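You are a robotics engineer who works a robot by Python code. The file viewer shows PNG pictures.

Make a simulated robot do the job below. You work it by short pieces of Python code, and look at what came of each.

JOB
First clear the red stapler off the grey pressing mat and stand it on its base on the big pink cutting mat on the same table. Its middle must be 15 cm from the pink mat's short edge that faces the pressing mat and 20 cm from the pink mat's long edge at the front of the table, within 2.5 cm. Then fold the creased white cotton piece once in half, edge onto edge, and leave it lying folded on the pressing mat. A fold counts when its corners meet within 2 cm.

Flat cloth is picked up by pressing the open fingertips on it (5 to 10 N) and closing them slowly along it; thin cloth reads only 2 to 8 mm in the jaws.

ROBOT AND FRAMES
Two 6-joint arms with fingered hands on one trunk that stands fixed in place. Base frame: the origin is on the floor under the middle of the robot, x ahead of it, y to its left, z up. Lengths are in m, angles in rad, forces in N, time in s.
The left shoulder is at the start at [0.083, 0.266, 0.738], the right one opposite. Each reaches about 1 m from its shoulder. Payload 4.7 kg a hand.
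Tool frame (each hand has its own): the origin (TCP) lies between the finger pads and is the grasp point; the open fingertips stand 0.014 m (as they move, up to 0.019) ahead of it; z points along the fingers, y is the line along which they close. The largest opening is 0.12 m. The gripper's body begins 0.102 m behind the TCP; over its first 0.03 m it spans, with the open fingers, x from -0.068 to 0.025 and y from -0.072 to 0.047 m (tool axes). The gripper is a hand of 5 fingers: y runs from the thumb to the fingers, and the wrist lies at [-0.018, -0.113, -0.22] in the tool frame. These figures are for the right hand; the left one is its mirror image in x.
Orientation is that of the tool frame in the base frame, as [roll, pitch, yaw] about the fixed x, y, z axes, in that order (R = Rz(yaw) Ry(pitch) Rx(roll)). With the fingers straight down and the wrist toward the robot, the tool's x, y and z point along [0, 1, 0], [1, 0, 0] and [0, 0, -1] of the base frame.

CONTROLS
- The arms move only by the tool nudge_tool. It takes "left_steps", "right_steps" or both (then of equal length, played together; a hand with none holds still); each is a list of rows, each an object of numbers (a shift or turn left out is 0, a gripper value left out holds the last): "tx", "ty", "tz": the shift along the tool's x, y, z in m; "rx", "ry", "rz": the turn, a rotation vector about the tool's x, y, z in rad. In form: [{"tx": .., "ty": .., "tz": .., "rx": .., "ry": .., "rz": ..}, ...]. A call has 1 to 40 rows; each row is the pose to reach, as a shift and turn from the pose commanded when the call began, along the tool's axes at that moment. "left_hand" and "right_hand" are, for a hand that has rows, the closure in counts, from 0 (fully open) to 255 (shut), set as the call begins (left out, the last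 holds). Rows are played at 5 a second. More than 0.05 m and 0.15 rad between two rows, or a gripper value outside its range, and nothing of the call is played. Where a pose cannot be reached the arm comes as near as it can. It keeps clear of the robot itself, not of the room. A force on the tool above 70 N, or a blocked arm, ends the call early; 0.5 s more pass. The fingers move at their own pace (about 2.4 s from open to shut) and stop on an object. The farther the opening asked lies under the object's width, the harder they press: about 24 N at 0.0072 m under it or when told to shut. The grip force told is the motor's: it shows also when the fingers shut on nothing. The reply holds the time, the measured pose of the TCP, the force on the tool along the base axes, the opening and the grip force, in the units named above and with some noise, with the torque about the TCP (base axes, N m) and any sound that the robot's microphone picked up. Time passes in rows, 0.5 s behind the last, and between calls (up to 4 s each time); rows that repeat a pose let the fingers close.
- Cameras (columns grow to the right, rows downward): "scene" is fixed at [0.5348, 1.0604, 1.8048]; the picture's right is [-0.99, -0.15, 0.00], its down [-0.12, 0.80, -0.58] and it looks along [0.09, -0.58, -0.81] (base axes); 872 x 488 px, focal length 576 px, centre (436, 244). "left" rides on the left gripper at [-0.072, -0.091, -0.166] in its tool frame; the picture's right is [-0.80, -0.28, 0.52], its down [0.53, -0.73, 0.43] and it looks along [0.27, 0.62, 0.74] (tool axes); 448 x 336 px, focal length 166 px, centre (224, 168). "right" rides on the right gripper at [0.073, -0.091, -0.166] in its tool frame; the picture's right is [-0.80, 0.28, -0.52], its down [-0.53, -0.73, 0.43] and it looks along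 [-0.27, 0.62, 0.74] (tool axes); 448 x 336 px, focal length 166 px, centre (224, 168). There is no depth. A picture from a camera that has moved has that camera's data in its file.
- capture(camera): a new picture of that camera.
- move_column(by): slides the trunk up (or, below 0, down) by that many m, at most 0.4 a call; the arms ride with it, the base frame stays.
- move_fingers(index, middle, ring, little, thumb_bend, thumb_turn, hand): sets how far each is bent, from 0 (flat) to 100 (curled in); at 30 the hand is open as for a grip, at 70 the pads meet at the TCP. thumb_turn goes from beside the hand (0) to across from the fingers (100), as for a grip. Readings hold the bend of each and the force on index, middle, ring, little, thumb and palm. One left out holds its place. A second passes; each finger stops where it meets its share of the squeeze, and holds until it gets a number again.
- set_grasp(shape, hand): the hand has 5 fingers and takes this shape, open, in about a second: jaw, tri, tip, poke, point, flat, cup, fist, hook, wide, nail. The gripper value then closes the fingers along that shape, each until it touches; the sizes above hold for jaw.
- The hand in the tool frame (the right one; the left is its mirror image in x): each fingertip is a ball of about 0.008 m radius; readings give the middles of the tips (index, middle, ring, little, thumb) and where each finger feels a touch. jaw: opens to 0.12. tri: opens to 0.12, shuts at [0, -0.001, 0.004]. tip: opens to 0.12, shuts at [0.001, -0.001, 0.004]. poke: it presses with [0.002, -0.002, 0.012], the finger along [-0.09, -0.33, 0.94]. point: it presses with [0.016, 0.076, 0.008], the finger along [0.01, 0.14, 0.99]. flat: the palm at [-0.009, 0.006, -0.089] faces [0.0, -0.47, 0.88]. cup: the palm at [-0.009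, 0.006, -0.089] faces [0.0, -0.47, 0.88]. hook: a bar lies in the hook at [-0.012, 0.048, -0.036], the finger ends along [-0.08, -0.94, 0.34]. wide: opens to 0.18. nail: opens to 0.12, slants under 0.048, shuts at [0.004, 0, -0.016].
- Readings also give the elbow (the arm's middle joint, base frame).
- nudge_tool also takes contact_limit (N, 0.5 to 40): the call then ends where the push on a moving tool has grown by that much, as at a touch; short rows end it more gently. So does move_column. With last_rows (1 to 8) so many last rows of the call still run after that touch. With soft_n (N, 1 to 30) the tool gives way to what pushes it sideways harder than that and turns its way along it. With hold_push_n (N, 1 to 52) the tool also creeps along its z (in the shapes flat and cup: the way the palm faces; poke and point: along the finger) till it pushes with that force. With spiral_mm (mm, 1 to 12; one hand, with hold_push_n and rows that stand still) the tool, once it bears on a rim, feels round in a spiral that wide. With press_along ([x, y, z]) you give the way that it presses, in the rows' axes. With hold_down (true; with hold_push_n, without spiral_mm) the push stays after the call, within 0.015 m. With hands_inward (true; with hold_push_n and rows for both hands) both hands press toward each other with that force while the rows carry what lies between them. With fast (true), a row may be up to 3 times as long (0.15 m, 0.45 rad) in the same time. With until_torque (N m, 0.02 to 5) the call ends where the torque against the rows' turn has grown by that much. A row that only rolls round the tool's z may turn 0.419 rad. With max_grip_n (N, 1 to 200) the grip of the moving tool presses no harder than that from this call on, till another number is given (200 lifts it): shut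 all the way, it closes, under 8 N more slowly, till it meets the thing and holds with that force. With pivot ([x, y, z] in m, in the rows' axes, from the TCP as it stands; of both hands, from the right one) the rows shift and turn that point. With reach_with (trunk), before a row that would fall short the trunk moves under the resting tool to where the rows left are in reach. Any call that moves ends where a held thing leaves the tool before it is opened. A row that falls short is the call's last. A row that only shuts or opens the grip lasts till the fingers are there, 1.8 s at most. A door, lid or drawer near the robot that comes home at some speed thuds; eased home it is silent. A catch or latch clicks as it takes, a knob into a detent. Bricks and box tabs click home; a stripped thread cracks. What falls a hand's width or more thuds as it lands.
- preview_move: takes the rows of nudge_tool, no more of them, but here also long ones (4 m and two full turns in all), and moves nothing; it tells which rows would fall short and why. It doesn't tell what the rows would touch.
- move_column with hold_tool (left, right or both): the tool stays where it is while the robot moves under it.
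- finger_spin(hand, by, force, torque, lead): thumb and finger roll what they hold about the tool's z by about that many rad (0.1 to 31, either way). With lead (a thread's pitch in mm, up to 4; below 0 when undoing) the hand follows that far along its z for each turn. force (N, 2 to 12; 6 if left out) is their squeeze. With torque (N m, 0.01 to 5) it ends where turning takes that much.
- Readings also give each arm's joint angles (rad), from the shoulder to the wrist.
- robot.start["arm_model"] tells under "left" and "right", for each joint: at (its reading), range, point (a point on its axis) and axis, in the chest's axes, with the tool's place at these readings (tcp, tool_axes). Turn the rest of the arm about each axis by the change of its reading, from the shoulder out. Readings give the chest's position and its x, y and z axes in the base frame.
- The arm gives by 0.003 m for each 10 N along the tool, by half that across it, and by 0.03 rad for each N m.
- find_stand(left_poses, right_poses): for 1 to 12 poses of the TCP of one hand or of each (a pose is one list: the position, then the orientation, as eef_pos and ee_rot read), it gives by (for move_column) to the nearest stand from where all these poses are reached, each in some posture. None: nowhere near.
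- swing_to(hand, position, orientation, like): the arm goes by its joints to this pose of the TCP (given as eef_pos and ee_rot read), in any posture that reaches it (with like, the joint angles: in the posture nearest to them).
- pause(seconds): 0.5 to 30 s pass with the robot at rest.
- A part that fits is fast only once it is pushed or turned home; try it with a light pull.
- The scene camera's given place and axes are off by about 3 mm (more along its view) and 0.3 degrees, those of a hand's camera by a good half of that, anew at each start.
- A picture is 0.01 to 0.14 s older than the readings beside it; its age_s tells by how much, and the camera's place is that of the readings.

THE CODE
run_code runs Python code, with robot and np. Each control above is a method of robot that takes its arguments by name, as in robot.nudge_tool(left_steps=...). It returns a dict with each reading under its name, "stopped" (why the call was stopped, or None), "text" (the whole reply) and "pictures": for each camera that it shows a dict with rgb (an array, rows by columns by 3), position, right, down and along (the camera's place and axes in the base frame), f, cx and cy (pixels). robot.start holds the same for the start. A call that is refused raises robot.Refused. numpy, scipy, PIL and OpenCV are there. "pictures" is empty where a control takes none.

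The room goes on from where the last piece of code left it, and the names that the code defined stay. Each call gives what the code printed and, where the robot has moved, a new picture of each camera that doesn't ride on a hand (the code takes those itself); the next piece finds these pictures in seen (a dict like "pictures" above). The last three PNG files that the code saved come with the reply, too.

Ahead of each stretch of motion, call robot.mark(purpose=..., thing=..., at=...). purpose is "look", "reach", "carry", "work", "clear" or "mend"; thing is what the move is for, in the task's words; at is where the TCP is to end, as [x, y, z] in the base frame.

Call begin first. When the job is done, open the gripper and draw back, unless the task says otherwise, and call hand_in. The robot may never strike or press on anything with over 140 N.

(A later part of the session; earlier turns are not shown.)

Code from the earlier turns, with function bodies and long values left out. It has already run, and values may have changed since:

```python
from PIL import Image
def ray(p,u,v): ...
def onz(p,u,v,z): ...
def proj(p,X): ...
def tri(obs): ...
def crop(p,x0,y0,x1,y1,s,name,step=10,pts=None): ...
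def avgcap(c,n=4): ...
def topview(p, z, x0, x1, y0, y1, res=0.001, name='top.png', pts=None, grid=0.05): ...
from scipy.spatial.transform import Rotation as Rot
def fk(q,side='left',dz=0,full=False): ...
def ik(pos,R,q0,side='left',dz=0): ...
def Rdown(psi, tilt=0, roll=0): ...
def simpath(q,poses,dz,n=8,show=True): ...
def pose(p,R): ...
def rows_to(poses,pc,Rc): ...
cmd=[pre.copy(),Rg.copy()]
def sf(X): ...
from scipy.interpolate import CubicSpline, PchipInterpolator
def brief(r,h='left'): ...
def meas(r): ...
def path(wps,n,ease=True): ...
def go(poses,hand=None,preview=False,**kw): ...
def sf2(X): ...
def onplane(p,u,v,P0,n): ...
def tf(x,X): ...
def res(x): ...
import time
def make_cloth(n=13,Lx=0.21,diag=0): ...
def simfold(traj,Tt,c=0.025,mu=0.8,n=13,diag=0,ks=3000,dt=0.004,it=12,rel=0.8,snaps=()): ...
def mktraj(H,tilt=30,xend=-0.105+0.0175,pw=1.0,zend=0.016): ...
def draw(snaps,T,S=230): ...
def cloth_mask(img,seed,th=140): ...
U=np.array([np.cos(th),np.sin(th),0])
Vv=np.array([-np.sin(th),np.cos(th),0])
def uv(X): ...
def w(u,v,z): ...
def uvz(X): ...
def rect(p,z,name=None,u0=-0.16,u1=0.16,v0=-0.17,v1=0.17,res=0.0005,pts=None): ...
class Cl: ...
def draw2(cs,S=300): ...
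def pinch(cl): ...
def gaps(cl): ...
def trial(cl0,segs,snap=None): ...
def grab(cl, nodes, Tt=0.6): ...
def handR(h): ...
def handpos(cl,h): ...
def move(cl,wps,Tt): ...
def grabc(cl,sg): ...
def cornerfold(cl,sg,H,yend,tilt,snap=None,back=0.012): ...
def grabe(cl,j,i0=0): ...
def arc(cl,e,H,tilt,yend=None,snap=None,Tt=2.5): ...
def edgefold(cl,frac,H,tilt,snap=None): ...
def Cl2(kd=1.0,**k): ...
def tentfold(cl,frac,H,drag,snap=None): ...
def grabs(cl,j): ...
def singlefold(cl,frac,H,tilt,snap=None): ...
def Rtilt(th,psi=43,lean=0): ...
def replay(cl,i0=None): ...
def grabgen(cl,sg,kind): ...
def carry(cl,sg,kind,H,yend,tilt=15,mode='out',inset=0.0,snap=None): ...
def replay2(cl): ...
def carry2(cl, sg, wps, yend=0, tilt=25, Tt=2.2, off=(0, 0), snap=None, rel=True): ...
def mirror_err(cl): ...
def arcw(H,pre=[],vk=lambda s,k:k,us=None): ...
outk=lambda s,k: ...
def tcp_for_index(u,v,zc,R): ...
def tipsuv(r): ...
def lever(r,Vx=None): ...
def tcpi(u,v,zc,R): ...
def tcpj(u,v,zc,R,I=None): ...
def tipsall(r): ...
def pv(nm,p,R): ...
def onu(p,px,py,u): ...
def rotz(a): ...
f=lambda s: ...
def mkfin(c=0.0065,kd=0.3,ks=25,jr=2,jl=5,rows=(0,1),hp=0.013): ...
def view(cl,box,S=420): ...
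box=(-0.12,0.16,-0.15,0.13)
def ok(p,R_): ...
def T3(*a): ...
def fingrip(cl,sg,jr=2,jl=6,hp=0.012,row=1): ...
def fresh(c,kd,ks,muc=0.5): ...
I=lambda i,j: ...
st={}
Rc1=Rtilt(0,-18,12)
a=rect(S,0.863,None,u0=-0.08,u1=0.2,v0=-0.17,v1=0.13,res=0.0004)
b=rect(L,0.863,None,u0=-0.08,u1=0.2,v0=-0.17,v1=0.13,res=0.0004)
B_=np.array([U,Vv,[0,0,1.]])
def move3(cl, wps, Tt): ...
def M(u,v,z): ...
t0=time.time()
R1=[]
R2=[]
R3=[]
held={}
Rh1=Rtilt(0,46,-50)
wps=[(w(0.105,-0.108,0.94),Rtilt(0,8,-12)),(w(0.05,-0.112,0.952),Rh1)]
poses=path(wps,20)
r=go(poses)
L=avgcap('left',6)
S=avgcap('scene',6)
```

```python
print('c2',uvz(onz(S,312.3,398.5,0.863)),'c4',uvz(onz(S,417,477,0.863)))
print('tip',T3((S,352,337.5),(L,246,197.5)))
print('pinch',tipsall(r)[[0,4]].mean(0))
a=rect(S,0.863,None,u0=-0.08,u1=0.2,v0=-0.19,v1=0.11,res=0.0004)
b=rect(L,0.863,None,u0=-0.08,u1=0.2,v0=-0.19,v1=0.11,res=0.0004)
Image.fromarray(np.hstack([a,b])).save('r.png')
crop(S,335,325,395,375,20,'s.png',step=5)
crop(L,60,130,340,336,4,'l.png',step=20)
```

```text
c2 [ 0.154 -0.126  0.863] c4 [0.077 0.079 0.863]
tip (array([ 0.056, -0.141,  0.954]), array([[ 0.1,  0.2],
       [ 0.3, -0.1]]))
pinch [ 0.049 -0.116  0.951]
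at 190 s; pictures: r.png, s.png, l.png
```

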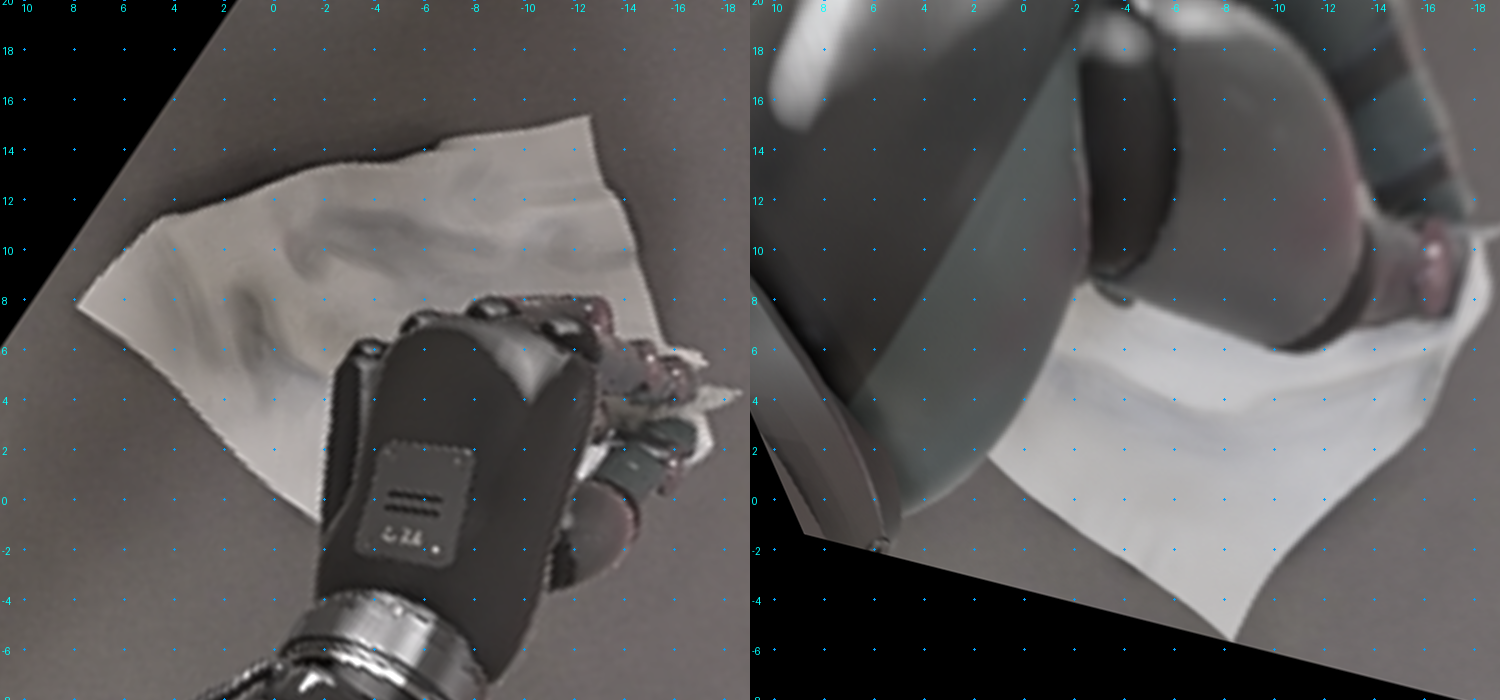

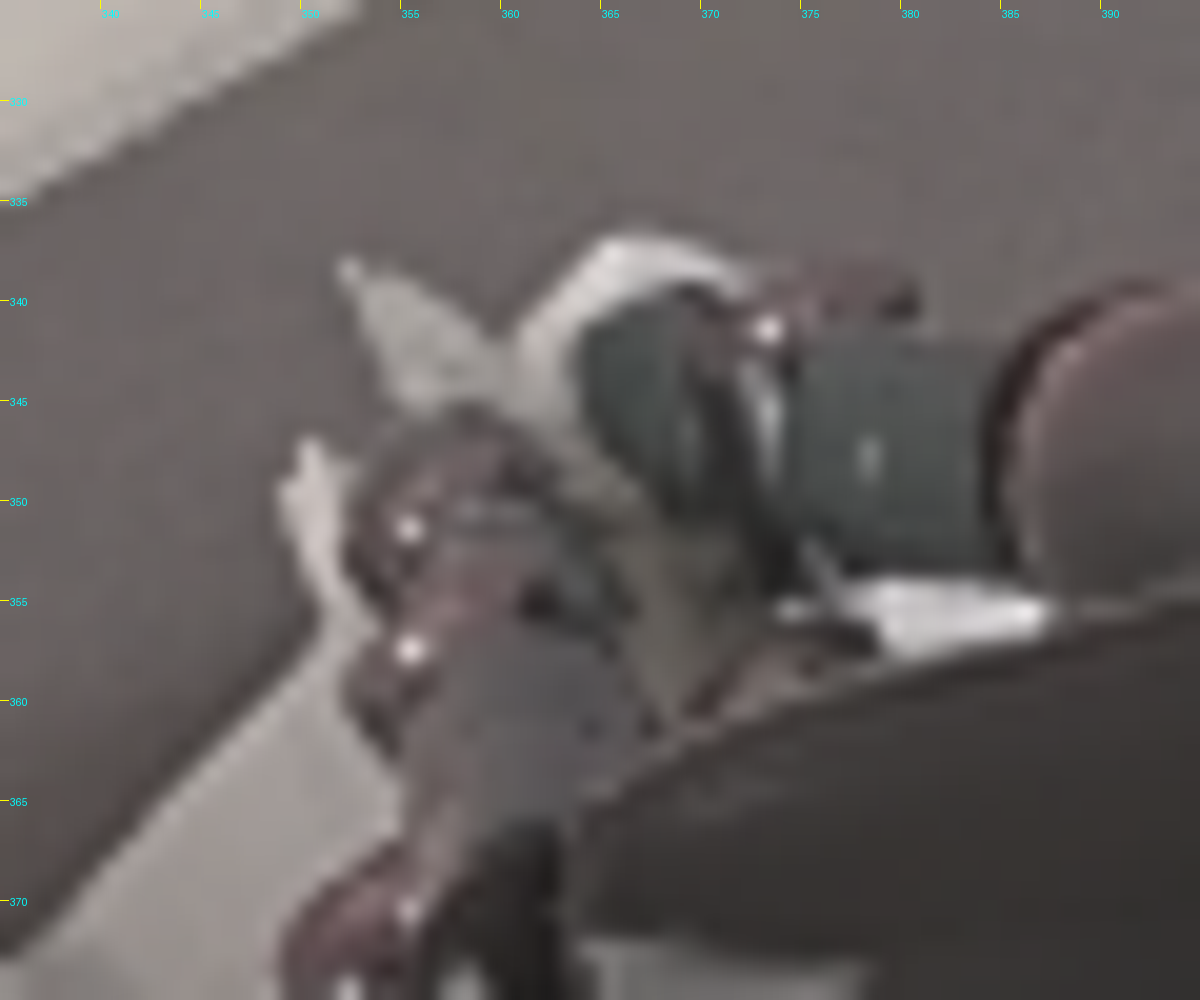

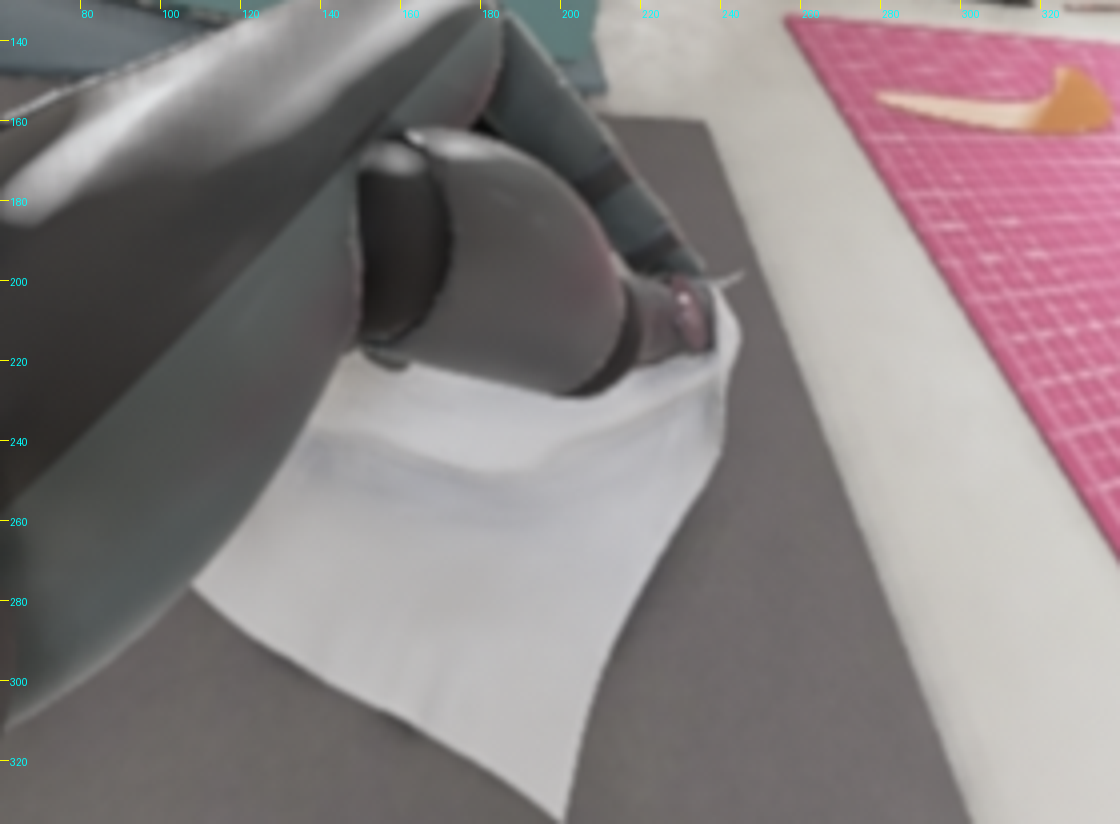

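```python
Rr1=Rtilt(-4,52,-45)
TC=np.array([-0.001,-0.001,0.0055])
def tc_(u,v,z,R_): return w(u,v,z)-R_@TC
pend=tc_(0.145,-0.108,0.896,Rr1)
print(ok(tc_(0.146,-0.108,0.886,Rr1),Rr1))
robot.mark(purpose='work',thing='white cotton piece (lay the near right corner on the far right corner)',at=[float(x) for x in tc_(0.146,-0.108,0.887,Rr1)])
wps=[(tc_(0.095,-0.113,0.940,Rtilt(-1,48,-49)),Rtilt(-1,48,-49)),(tc_(0.130,-0.110,0.917,Rtilt(-3,51,-46)),Rtilt(-3,51,-46)),(pend,Rr1)]
poses=path(wps,13)
go(poses,preview=True)
r=go(poses)
print(r['stopped'],tipsall(r),r['left_finger_force'],r['left_ft_force'])
L=avgcap('left',6); S=avgcap('scene',6)
crop(L,170,150,300,270,9,'l.png')
crop(S,285,340,445,488,7,'s.png')
```

```text
OK 
every row is in reach
left fingertips at the last pose, as now bent (base frame): [[0.783, 0.752, 0.897], [0.733, 0.782, 0.937], [0.715, 0.791, 0.93], [0.703, 0.798, 0.926], [0.772, 0.74, 0.897]]
None [[ 0.155 -0.109  0.897]
 [ 0.139 -0.052  0.937]
 [ 0.132 -0.033  0.931]
 [ 0.127 -0.02   0.925]
 [ 0.138 -0.11   0.897]] 3.0 [0.3, -0.1, 0.5]
at 193 s; pictures: scene, l.png, s.png
```

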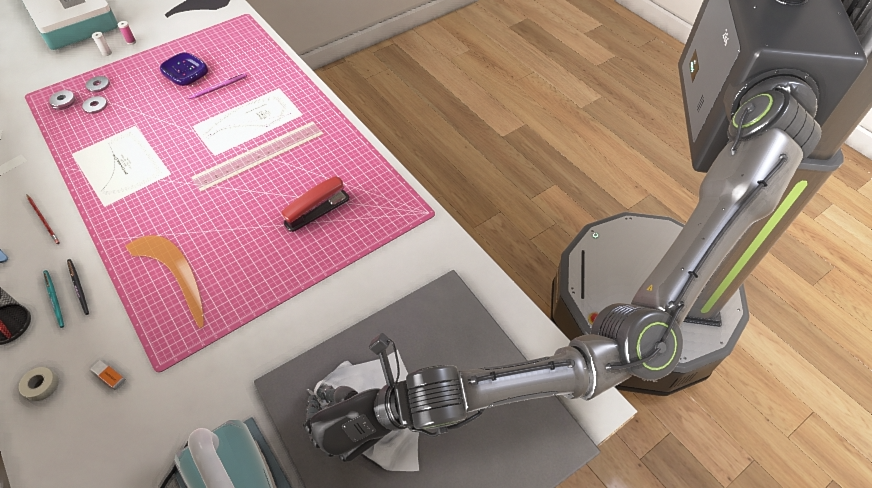

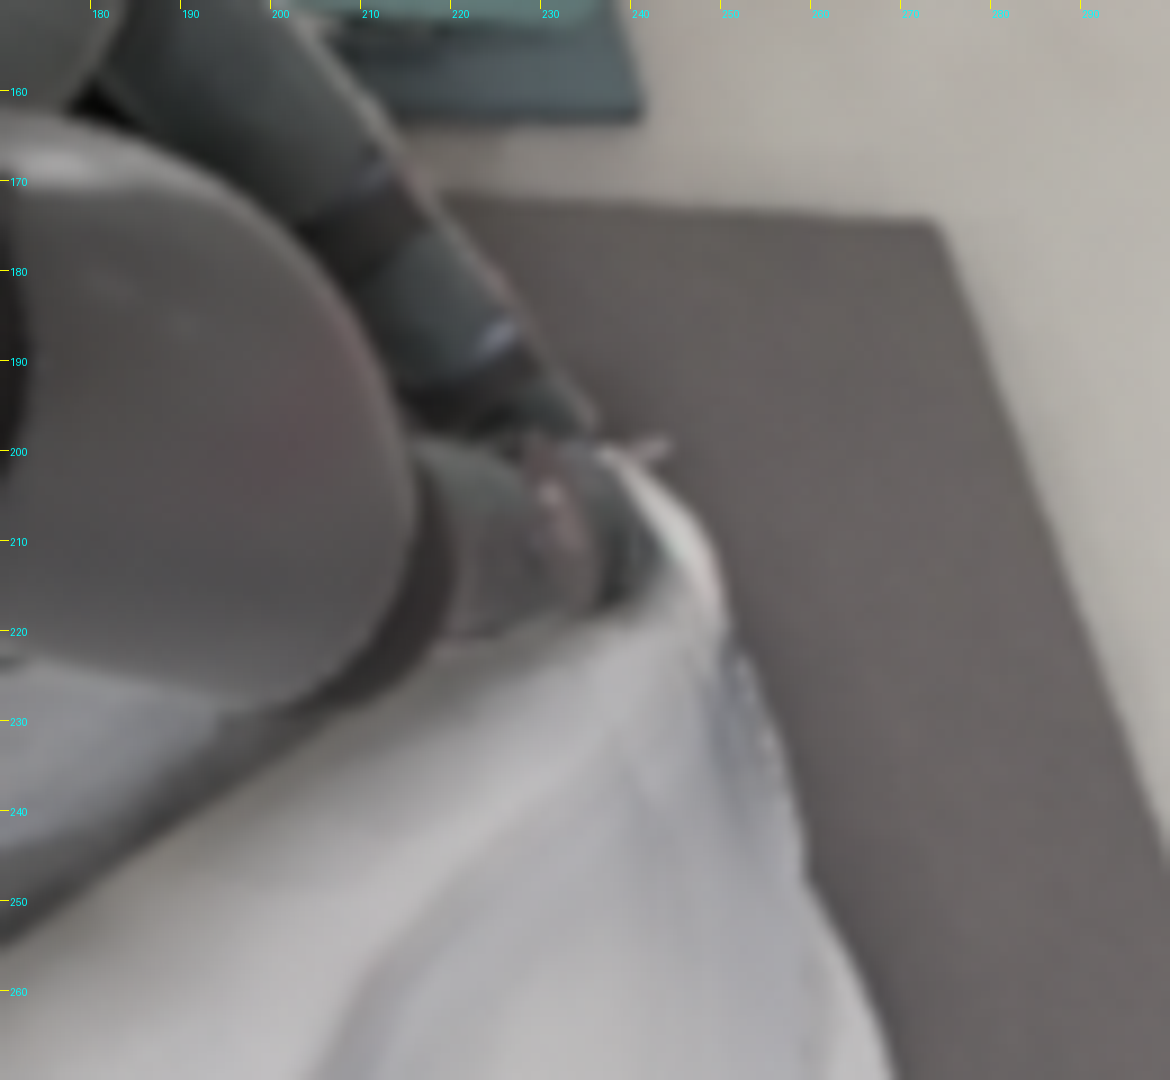

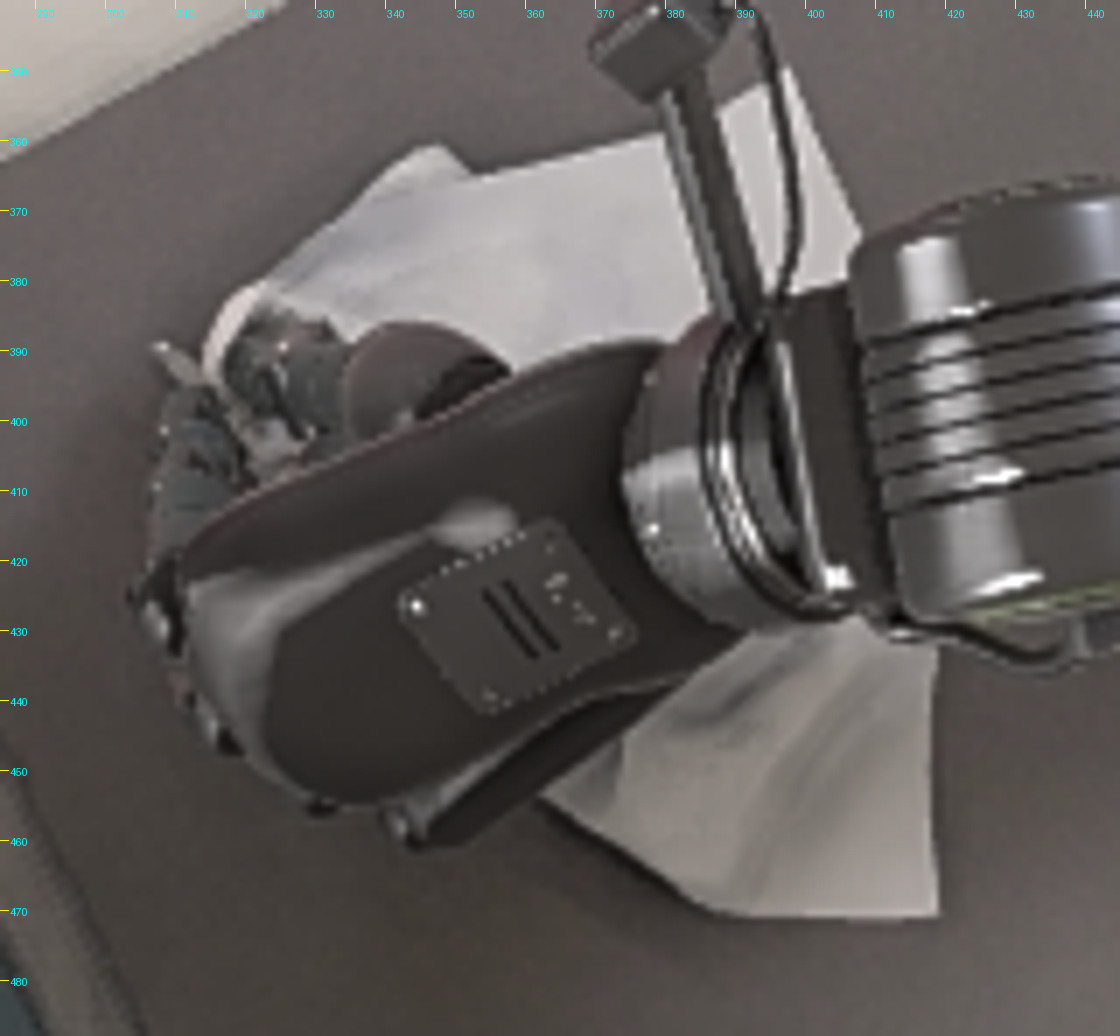

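```python
print('tip',T3((S,307,388.8),(L,244.5,199)))
print('fold end',uvz(onz(S,347,360.8,0.868)),uvz(onz(S,353,365,0.868)),'c3',uvz(onz(S,397,349,0.863)),'c4',uvz(onz(S,419,471,0.863)))
a=rect(S,0.863,None,u0=-0.08,u1=0.2,v0=-0.19,v1=0.11,res=0.0004)
b=rect(L,0.863,None,u0=-0.08,u1=0.2,v0=-0.19,v1=0.11,res=0.0004)
Image.fromarray(np.hstack([a,b])).save('r.png')
crop(L,100,130,380,336,4,'l.png',step=20,pts=[proj(L,w(0.154,-0.126,0.863)[None])[0]])
```

```text
tip (array([ 0.155, -0.131,  0.896]), array([[ 0.2,  0.4],
       [ 0.5, -0.1]]))
fold end [ 0.073 -0.151  0.868] [ 0.068 -0.138  0.868] c3 [-0.012 -0.123  0.863] c4 [0.07  0.074 0.863]
at 193 s; pictures: r.png, l.png
```

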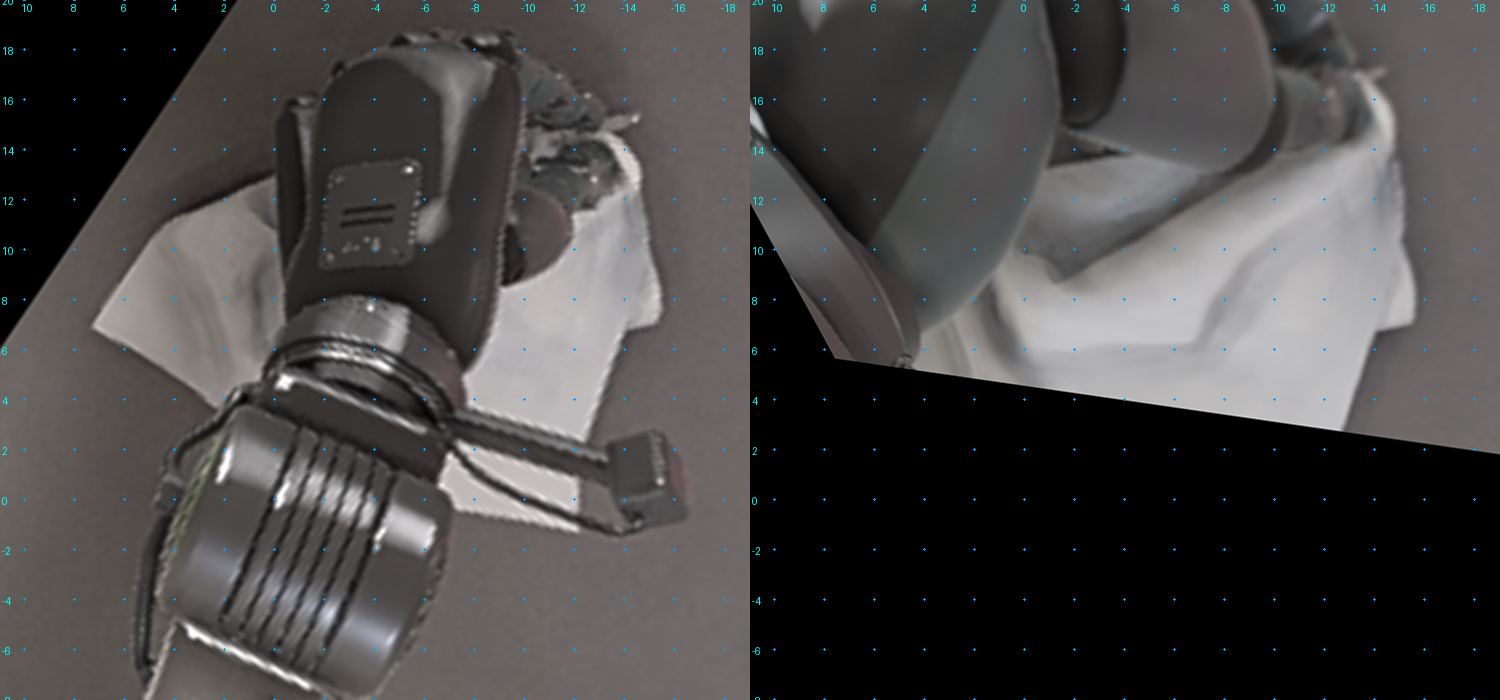

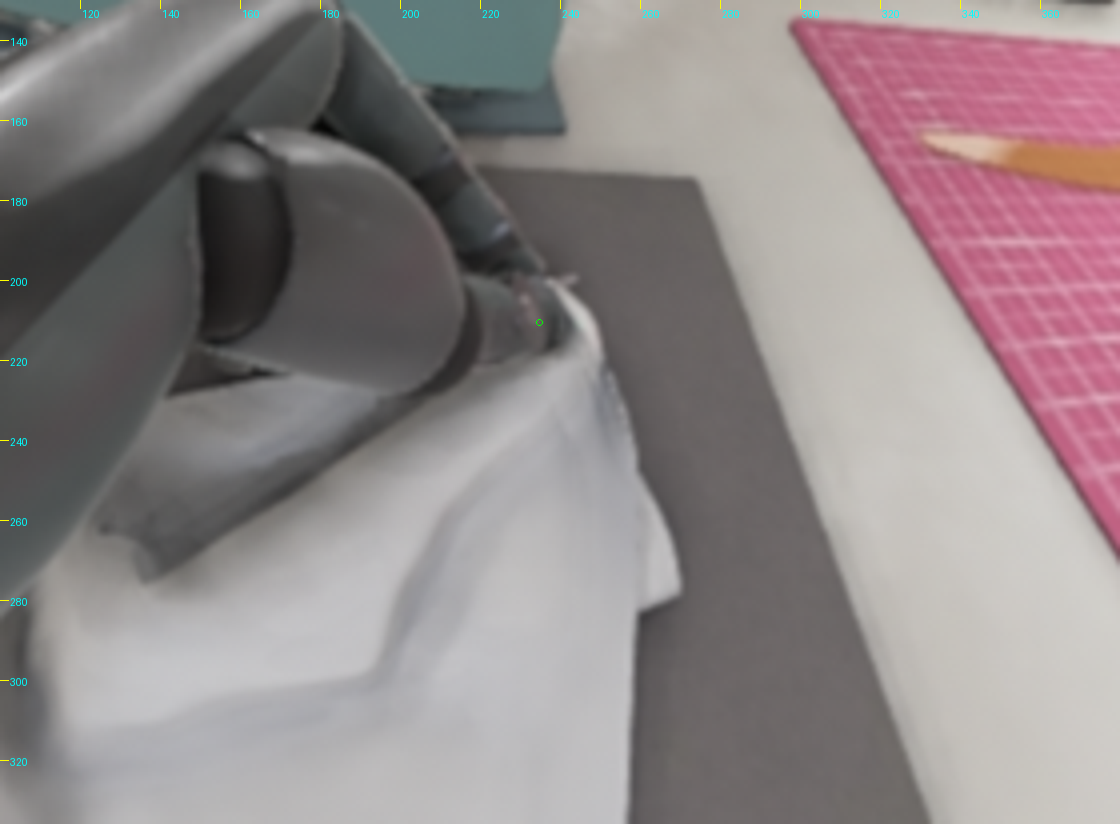

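```python
print([(th,ps,ok(tc_(0.13,-0.105,0.884,Rtilt(th,ps,-45)),Rtilt(th,ps,-45))) for th in (-10,-20,-30) for ps in (52,65)])
t0=time.time(); rows_=[]
for nm in ('a','b','c'):
    c_=held[nm].copy()
    move3(c_,[(M(0.10,-0.108,0.945),Rtilt(0,10,-15)),(M(0.05,-0.114,0.951),Rtilt(0,43,-50))],1.3)
    move3(c_,[(M(0.095,-0.112,0.94),Rtilt(0,46,-50)),(M(0.146,-0.109,0.897),Rr1)],1.0)
    ims=[view(c_,box,330)]
    a_=c_.copy(); move3(a_,[(M(0.141,-0.107,0.884),Rtilt(-15,55,-45))],0.4); a_.run(0.5); ims.append(view(a_,box,330)); o1=a_.corners()[0]-a_.corners()[1]
    b_=c_.copy(); move3(b_,[(M(0.12,-0.108,0.925),Rr1),(M(0.085,-0.108,0.942),Rr1)],0.7); move3(b_,[(M(0.115,-0.106,0.915),Rr1),(M(0.130,-0.105,0.884),Rtilt(-15,55,-45))],0.8); ims.append(view(b_,box,330)); b_.run(0.5); ims.append(view(b_,box,330)); o2=b_.corners()[0]-b_.corners()[1]
    rows_.append(np.hstack(ims)); st[nm]=b_; print(nm,np.round(o1,3),np.round(o2,3),round(time.time()-t0))
Image.fromarray(np.vstack(rows_)).save('d.png')
```

```text
[(-10, 52, 'OK '), (-10, 65, 'OK '), (-20, 52, 'OK '), (-20, 65, 'OK '), (-30, 52, '  5'), (-30, 65, 'OK ')]
a [-0.002  0.016  0.002] [-0.002  0.02   0.003] 7
b [ 0.015 -0.006 -0.   ] [ 0.011 -0.005  0.   ] 14
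c [ 0.002 -0.017  0.   ] [-0.006 -0.022  0.   ] 21
at 193 s; pictures: scene, d.png
```

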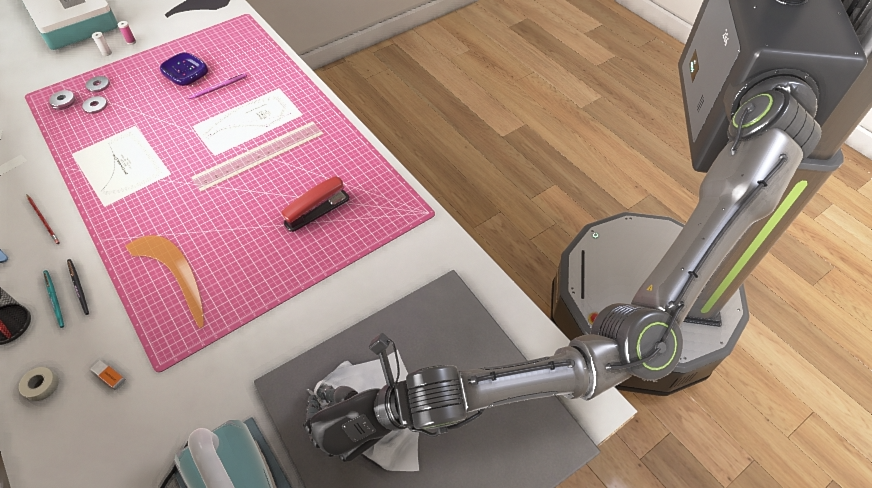

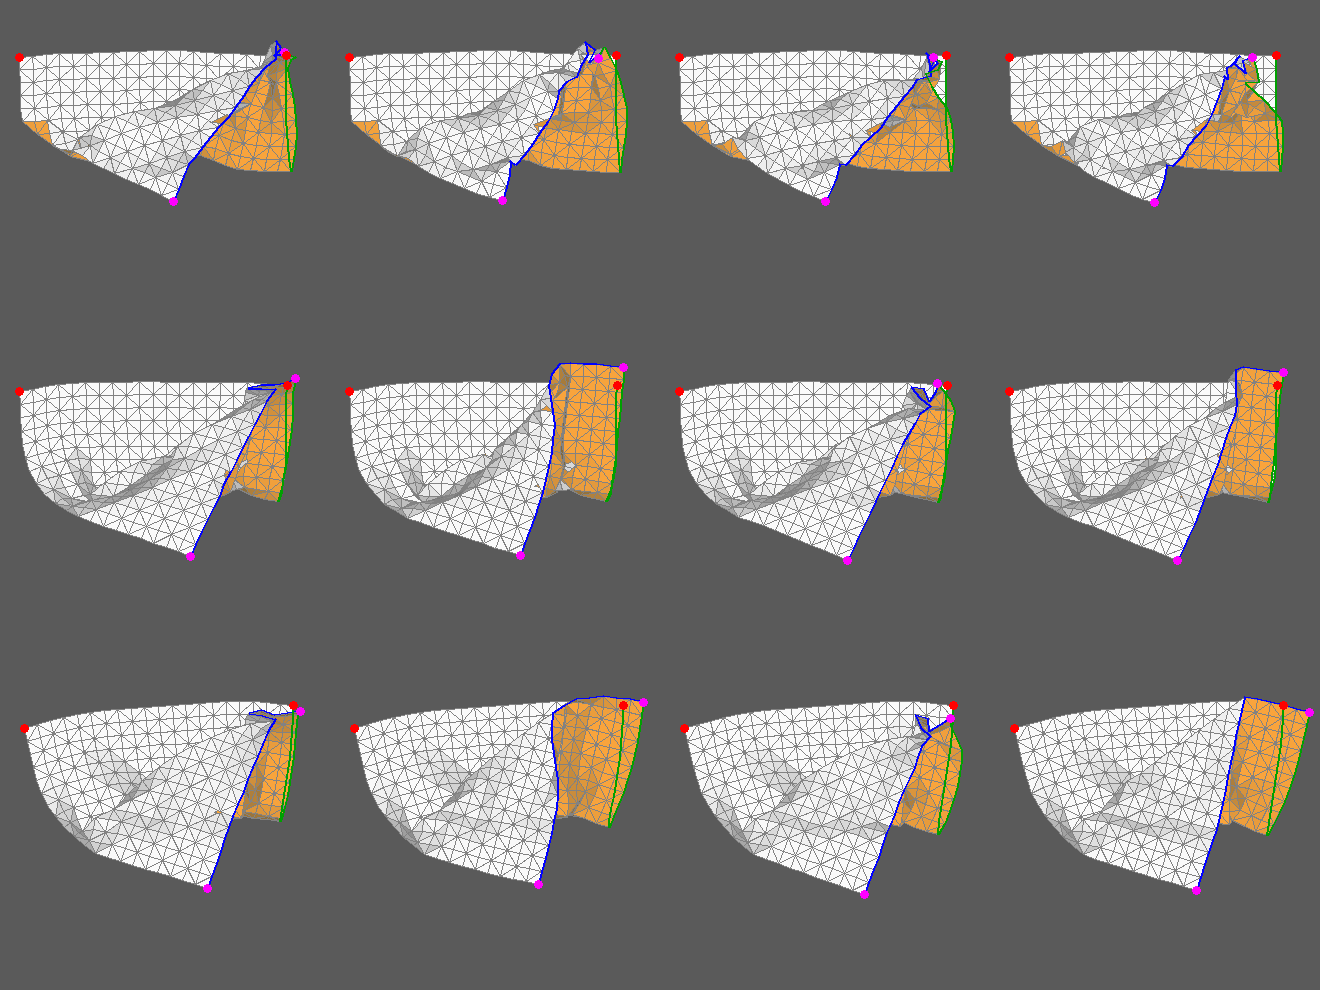

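```python
import inspect
ps=avgcap('scene',4); pl=avgcap('left',4)
from PIL import Image
Image.fromarray(np.uint8(ps['rgb'])).save('s.png')
Image.fromarray(np.uint8(pl['rgb'])).resize((1344,1008),Image.LANCZOS).save('l.png')
print(cmd)
```

```text
[array([0.774, 0.751, 0.899]), array([[-0.588,  0.614,  0.527],
       [ 0.396,  0.786, -0.474],
       [-0.705, -0.07 , -0.705]])]
at 193 s; pictures: s.png, l.png
```

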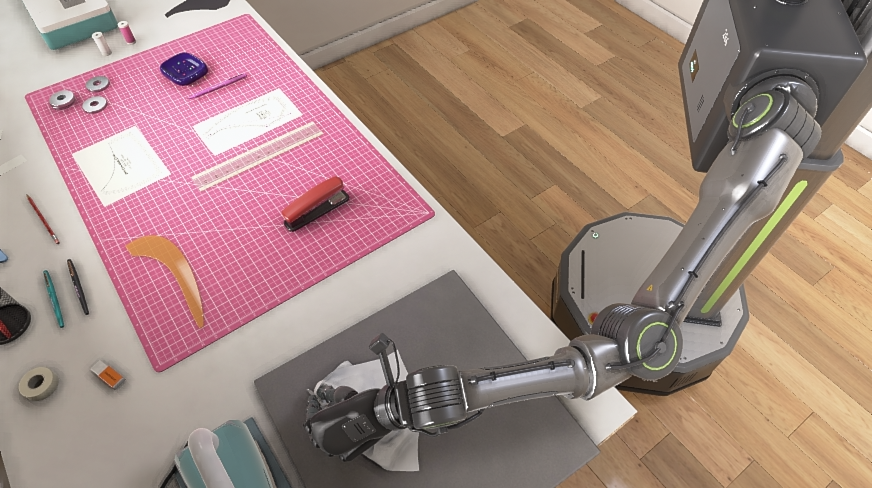

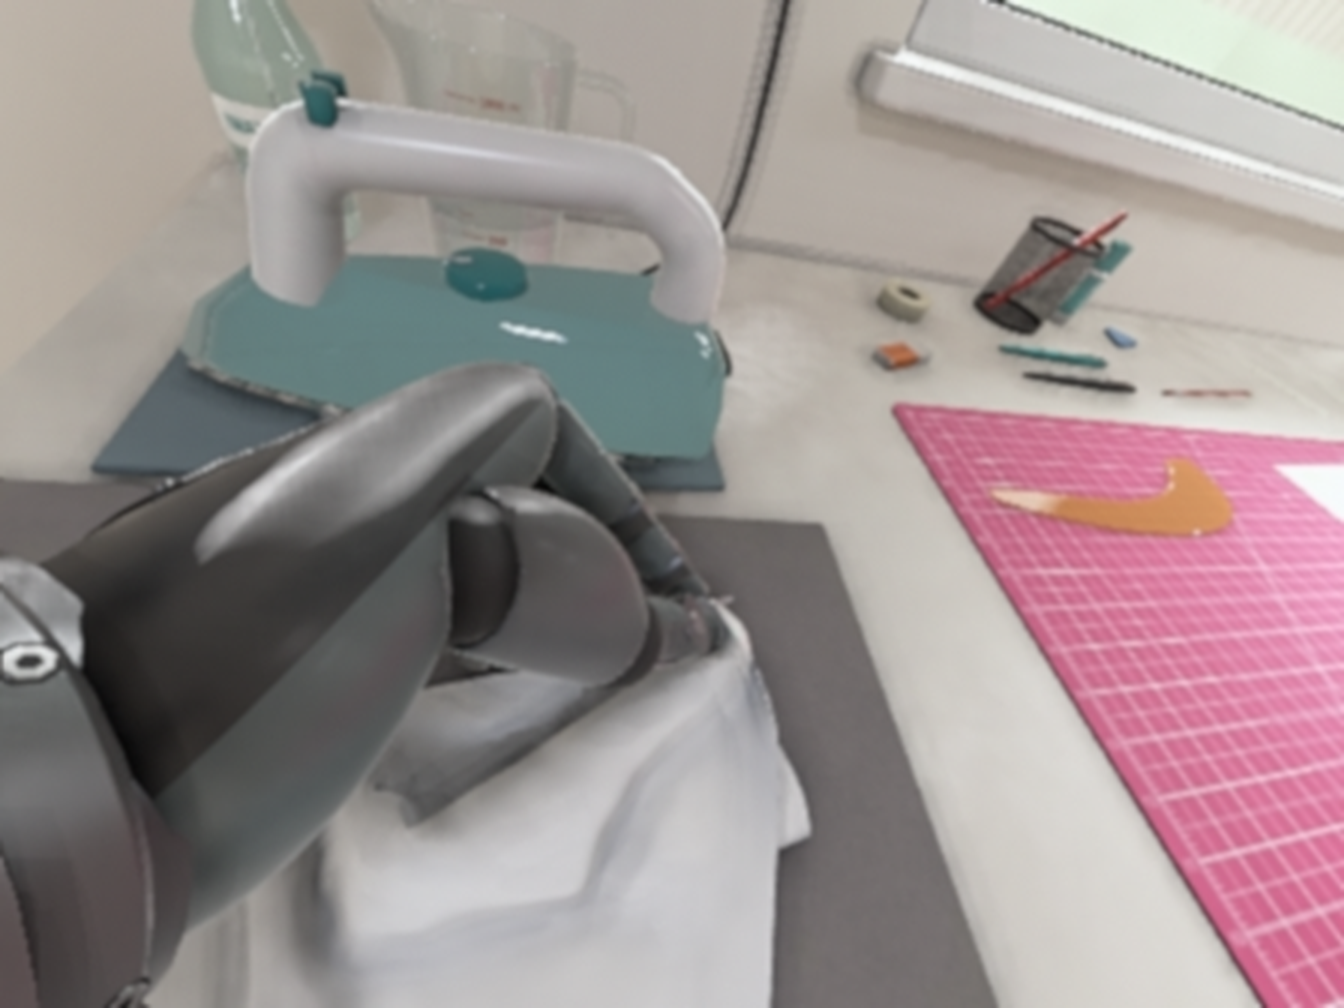

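```python
Rr2=Rtilt(-15,55,-45)
pt=tc_(0.141,-0.107,0.884,Rr2)
print(ok(pt,Rr2))
robot.mark(purpose='work',thing='white cotton piece: lay the first corner on the opposite corner',at=[float(x) for x in pt])
r=go(path([(pt,Rr2)],6),contact_limit=3)
brief(r); print(tipsall(r))
ps=avgcap('scene',4); pl=avgcap('left',4)
crop(ps,270,320,480,488,5,'s.png')
crop(pl,100,130,330,336,5,'l.png')
```

```text
OK 
t 194.8 stopped None
   eef_pos [0.7718, 0.7496, 0.8882]
   ee_rot [-2.781, 0.754, 2.775]
   ft_force [-0.9, 0.6, -0.2]
   wrist_torque [-0.02, -0.03, 0.02]
   opening 0.0
   finger_force 3.1
   bend [67.0, 97.0, 99.0, 100.0, 70.0, 100.0]
   finger forces [0.1, 0.0, 0.0, 0.1, 0.0, 0.0]
   fingertips [[-0.0022, 0.0065, 0.0051], [0.011, -0.0036, -0.0639], [0.0299, -0.0067, -0.0738], [0.043, -0.0097, -0.0794], [-0.0004, -0.0101, 0.0047]]
   joint angles [0.717, 1.054, 0.0, 0.742, 1.182, -1.045, 0.749]
  > left joints allow a turn about the tool's z of: [0.524, -0.524]
[[ 0.15  -0.107  0.885]
 [ 0.139 -0.05   0.925]
 [ 0.13  -0.03   0.92 ]
 [ 0.123 -0.018  0.915]
 [ 0.134 -0.108  0.888]]
at 195 s; pictures: scene, s.png, l.png
```

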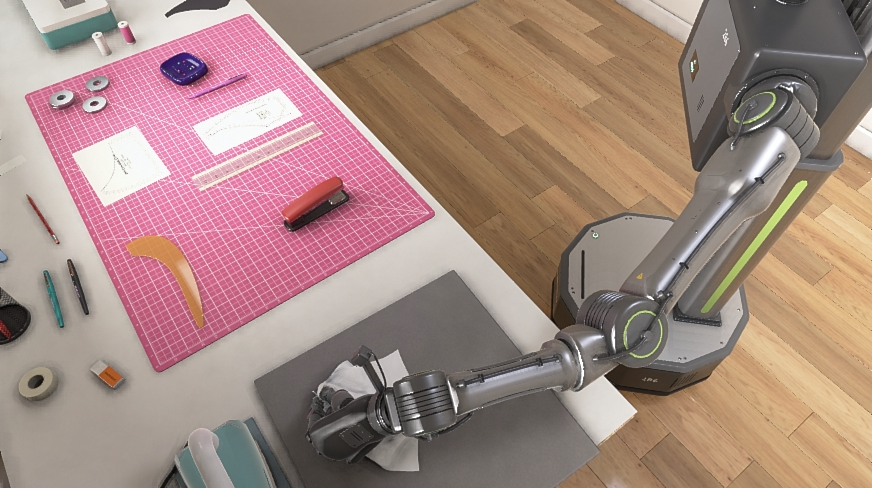

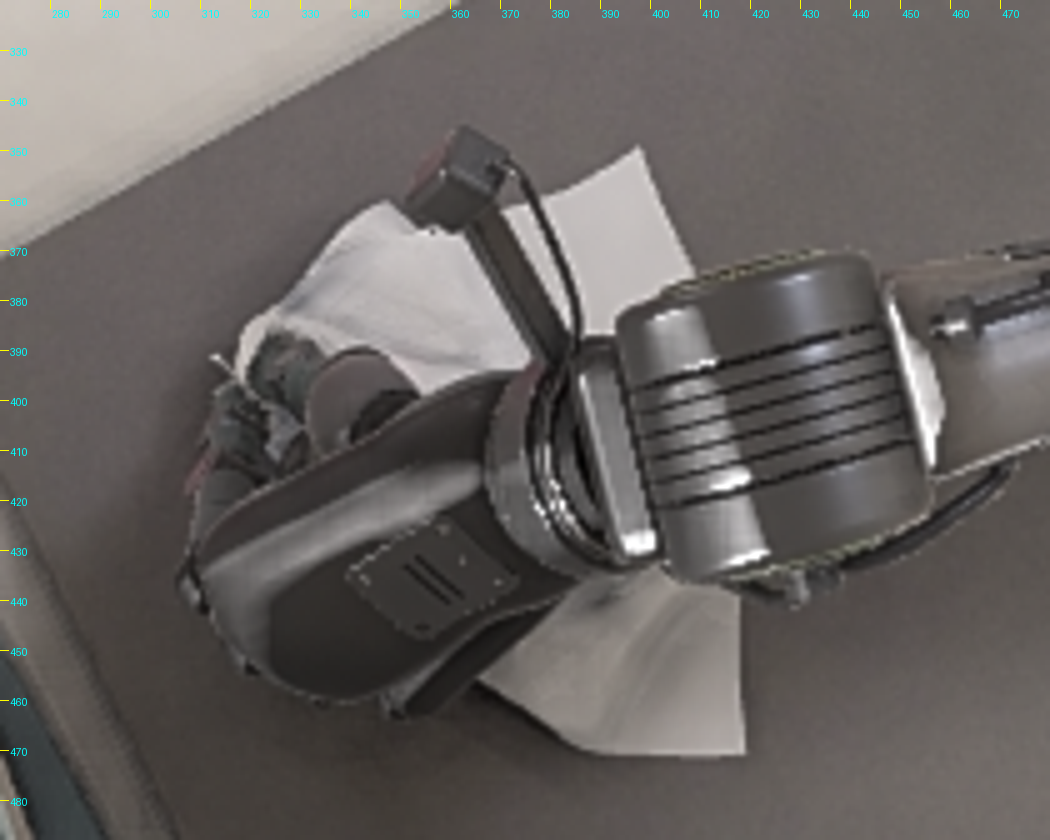

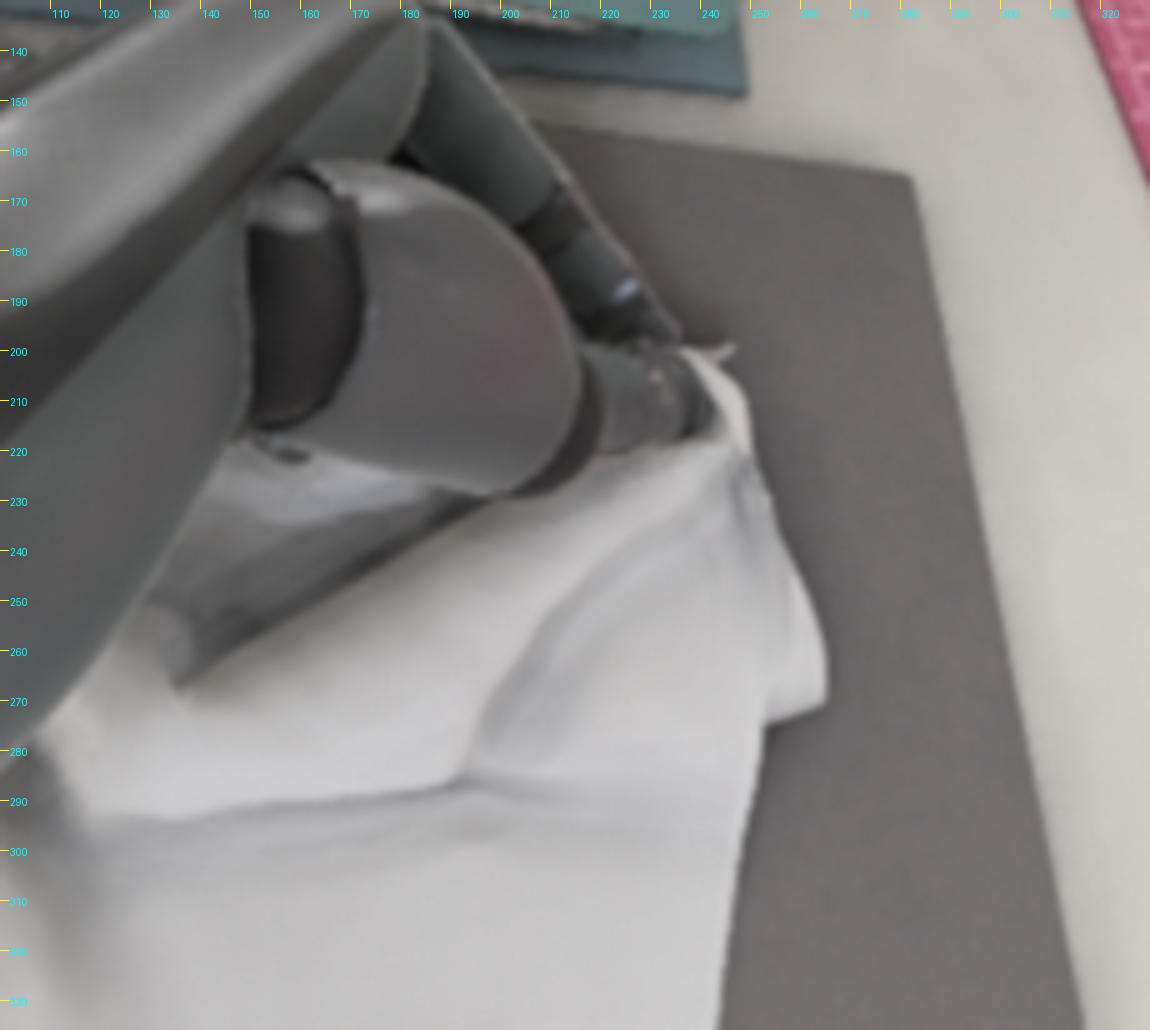

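```python
R_=cmd[1]; print(np.round([[R_[:,i]@U,R_[:,i]@Vv,R_[2,i]] for i in range(3)],2))
p0=cmd[0].copy()
p1=p0-0.02*R_[:,2]+[0,0,0.004]
p2=p0-0.055*R_[:,2]+[0,0,0.025]
print(ok(p1,R_),ok(p2,R_))
robot.mark(purpose='clear',thing='white cotton piece: let go of the first corner',at=[float(x) for x in p2])
r=go([(p0,R_)]*4+path([(p1,R_),(p2,R_)],8),hand=198)
brief(r); print(tipsall(r))
ps=avgcap('scene',4); pl=avgcap('left',4)
crop(ps,270,320,480,488,5,'s.png')
crop(pl,100,130,330,336,5,'l.png')
```

```text
[[-0.33  0.65 -0.68]
 [ 0.94  0.2  -0.26]
 [-0.03 -0.73 -0.68]]
OK  OK 
t 198.3 stopped None
   eef_pos [0.7447, 0.7805, 0.9495]
   ee_rot [-2.779, 0.753, 2.776]
   ft_force [-0.1, -0.7, -0.4]
   wrist_torque [0.0, -0.02, 0.0]
   opening 0.0266
   finger_force 0.0
   bend [61.0, 93.0, 95.0, 96.0, 61.0, 100.0]
   finger forces [0.0, 0.0, 0.1, 0.0, 0.0, 0.0]
   fingertips [[-0.0015, 0.0206, 0.0052], [0.0118, -0.0041, -0.0554], [0.0296, -0.0082, -0.0664], [0.0438, -0.0108, -0.0738], [-0.0001, -0.0231, 0.004]]
   joint angles [0.744, 1.154, 0.0, 0.738, 1.241, -1.133, 0.733]
  > left joints allow a turn about the tool's z of: [0.698, -0.524]
[[ 0.164 -0.062  0.942]
 [ 0.139 -0.014  0.98 ]
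 [ 0.13   0.005  0.977]
 [ 0.123  0.019  0.973]
 [ 0.123 -0.069  0.953]]
at 198 s; pictures: scene, s.png, l.png
```

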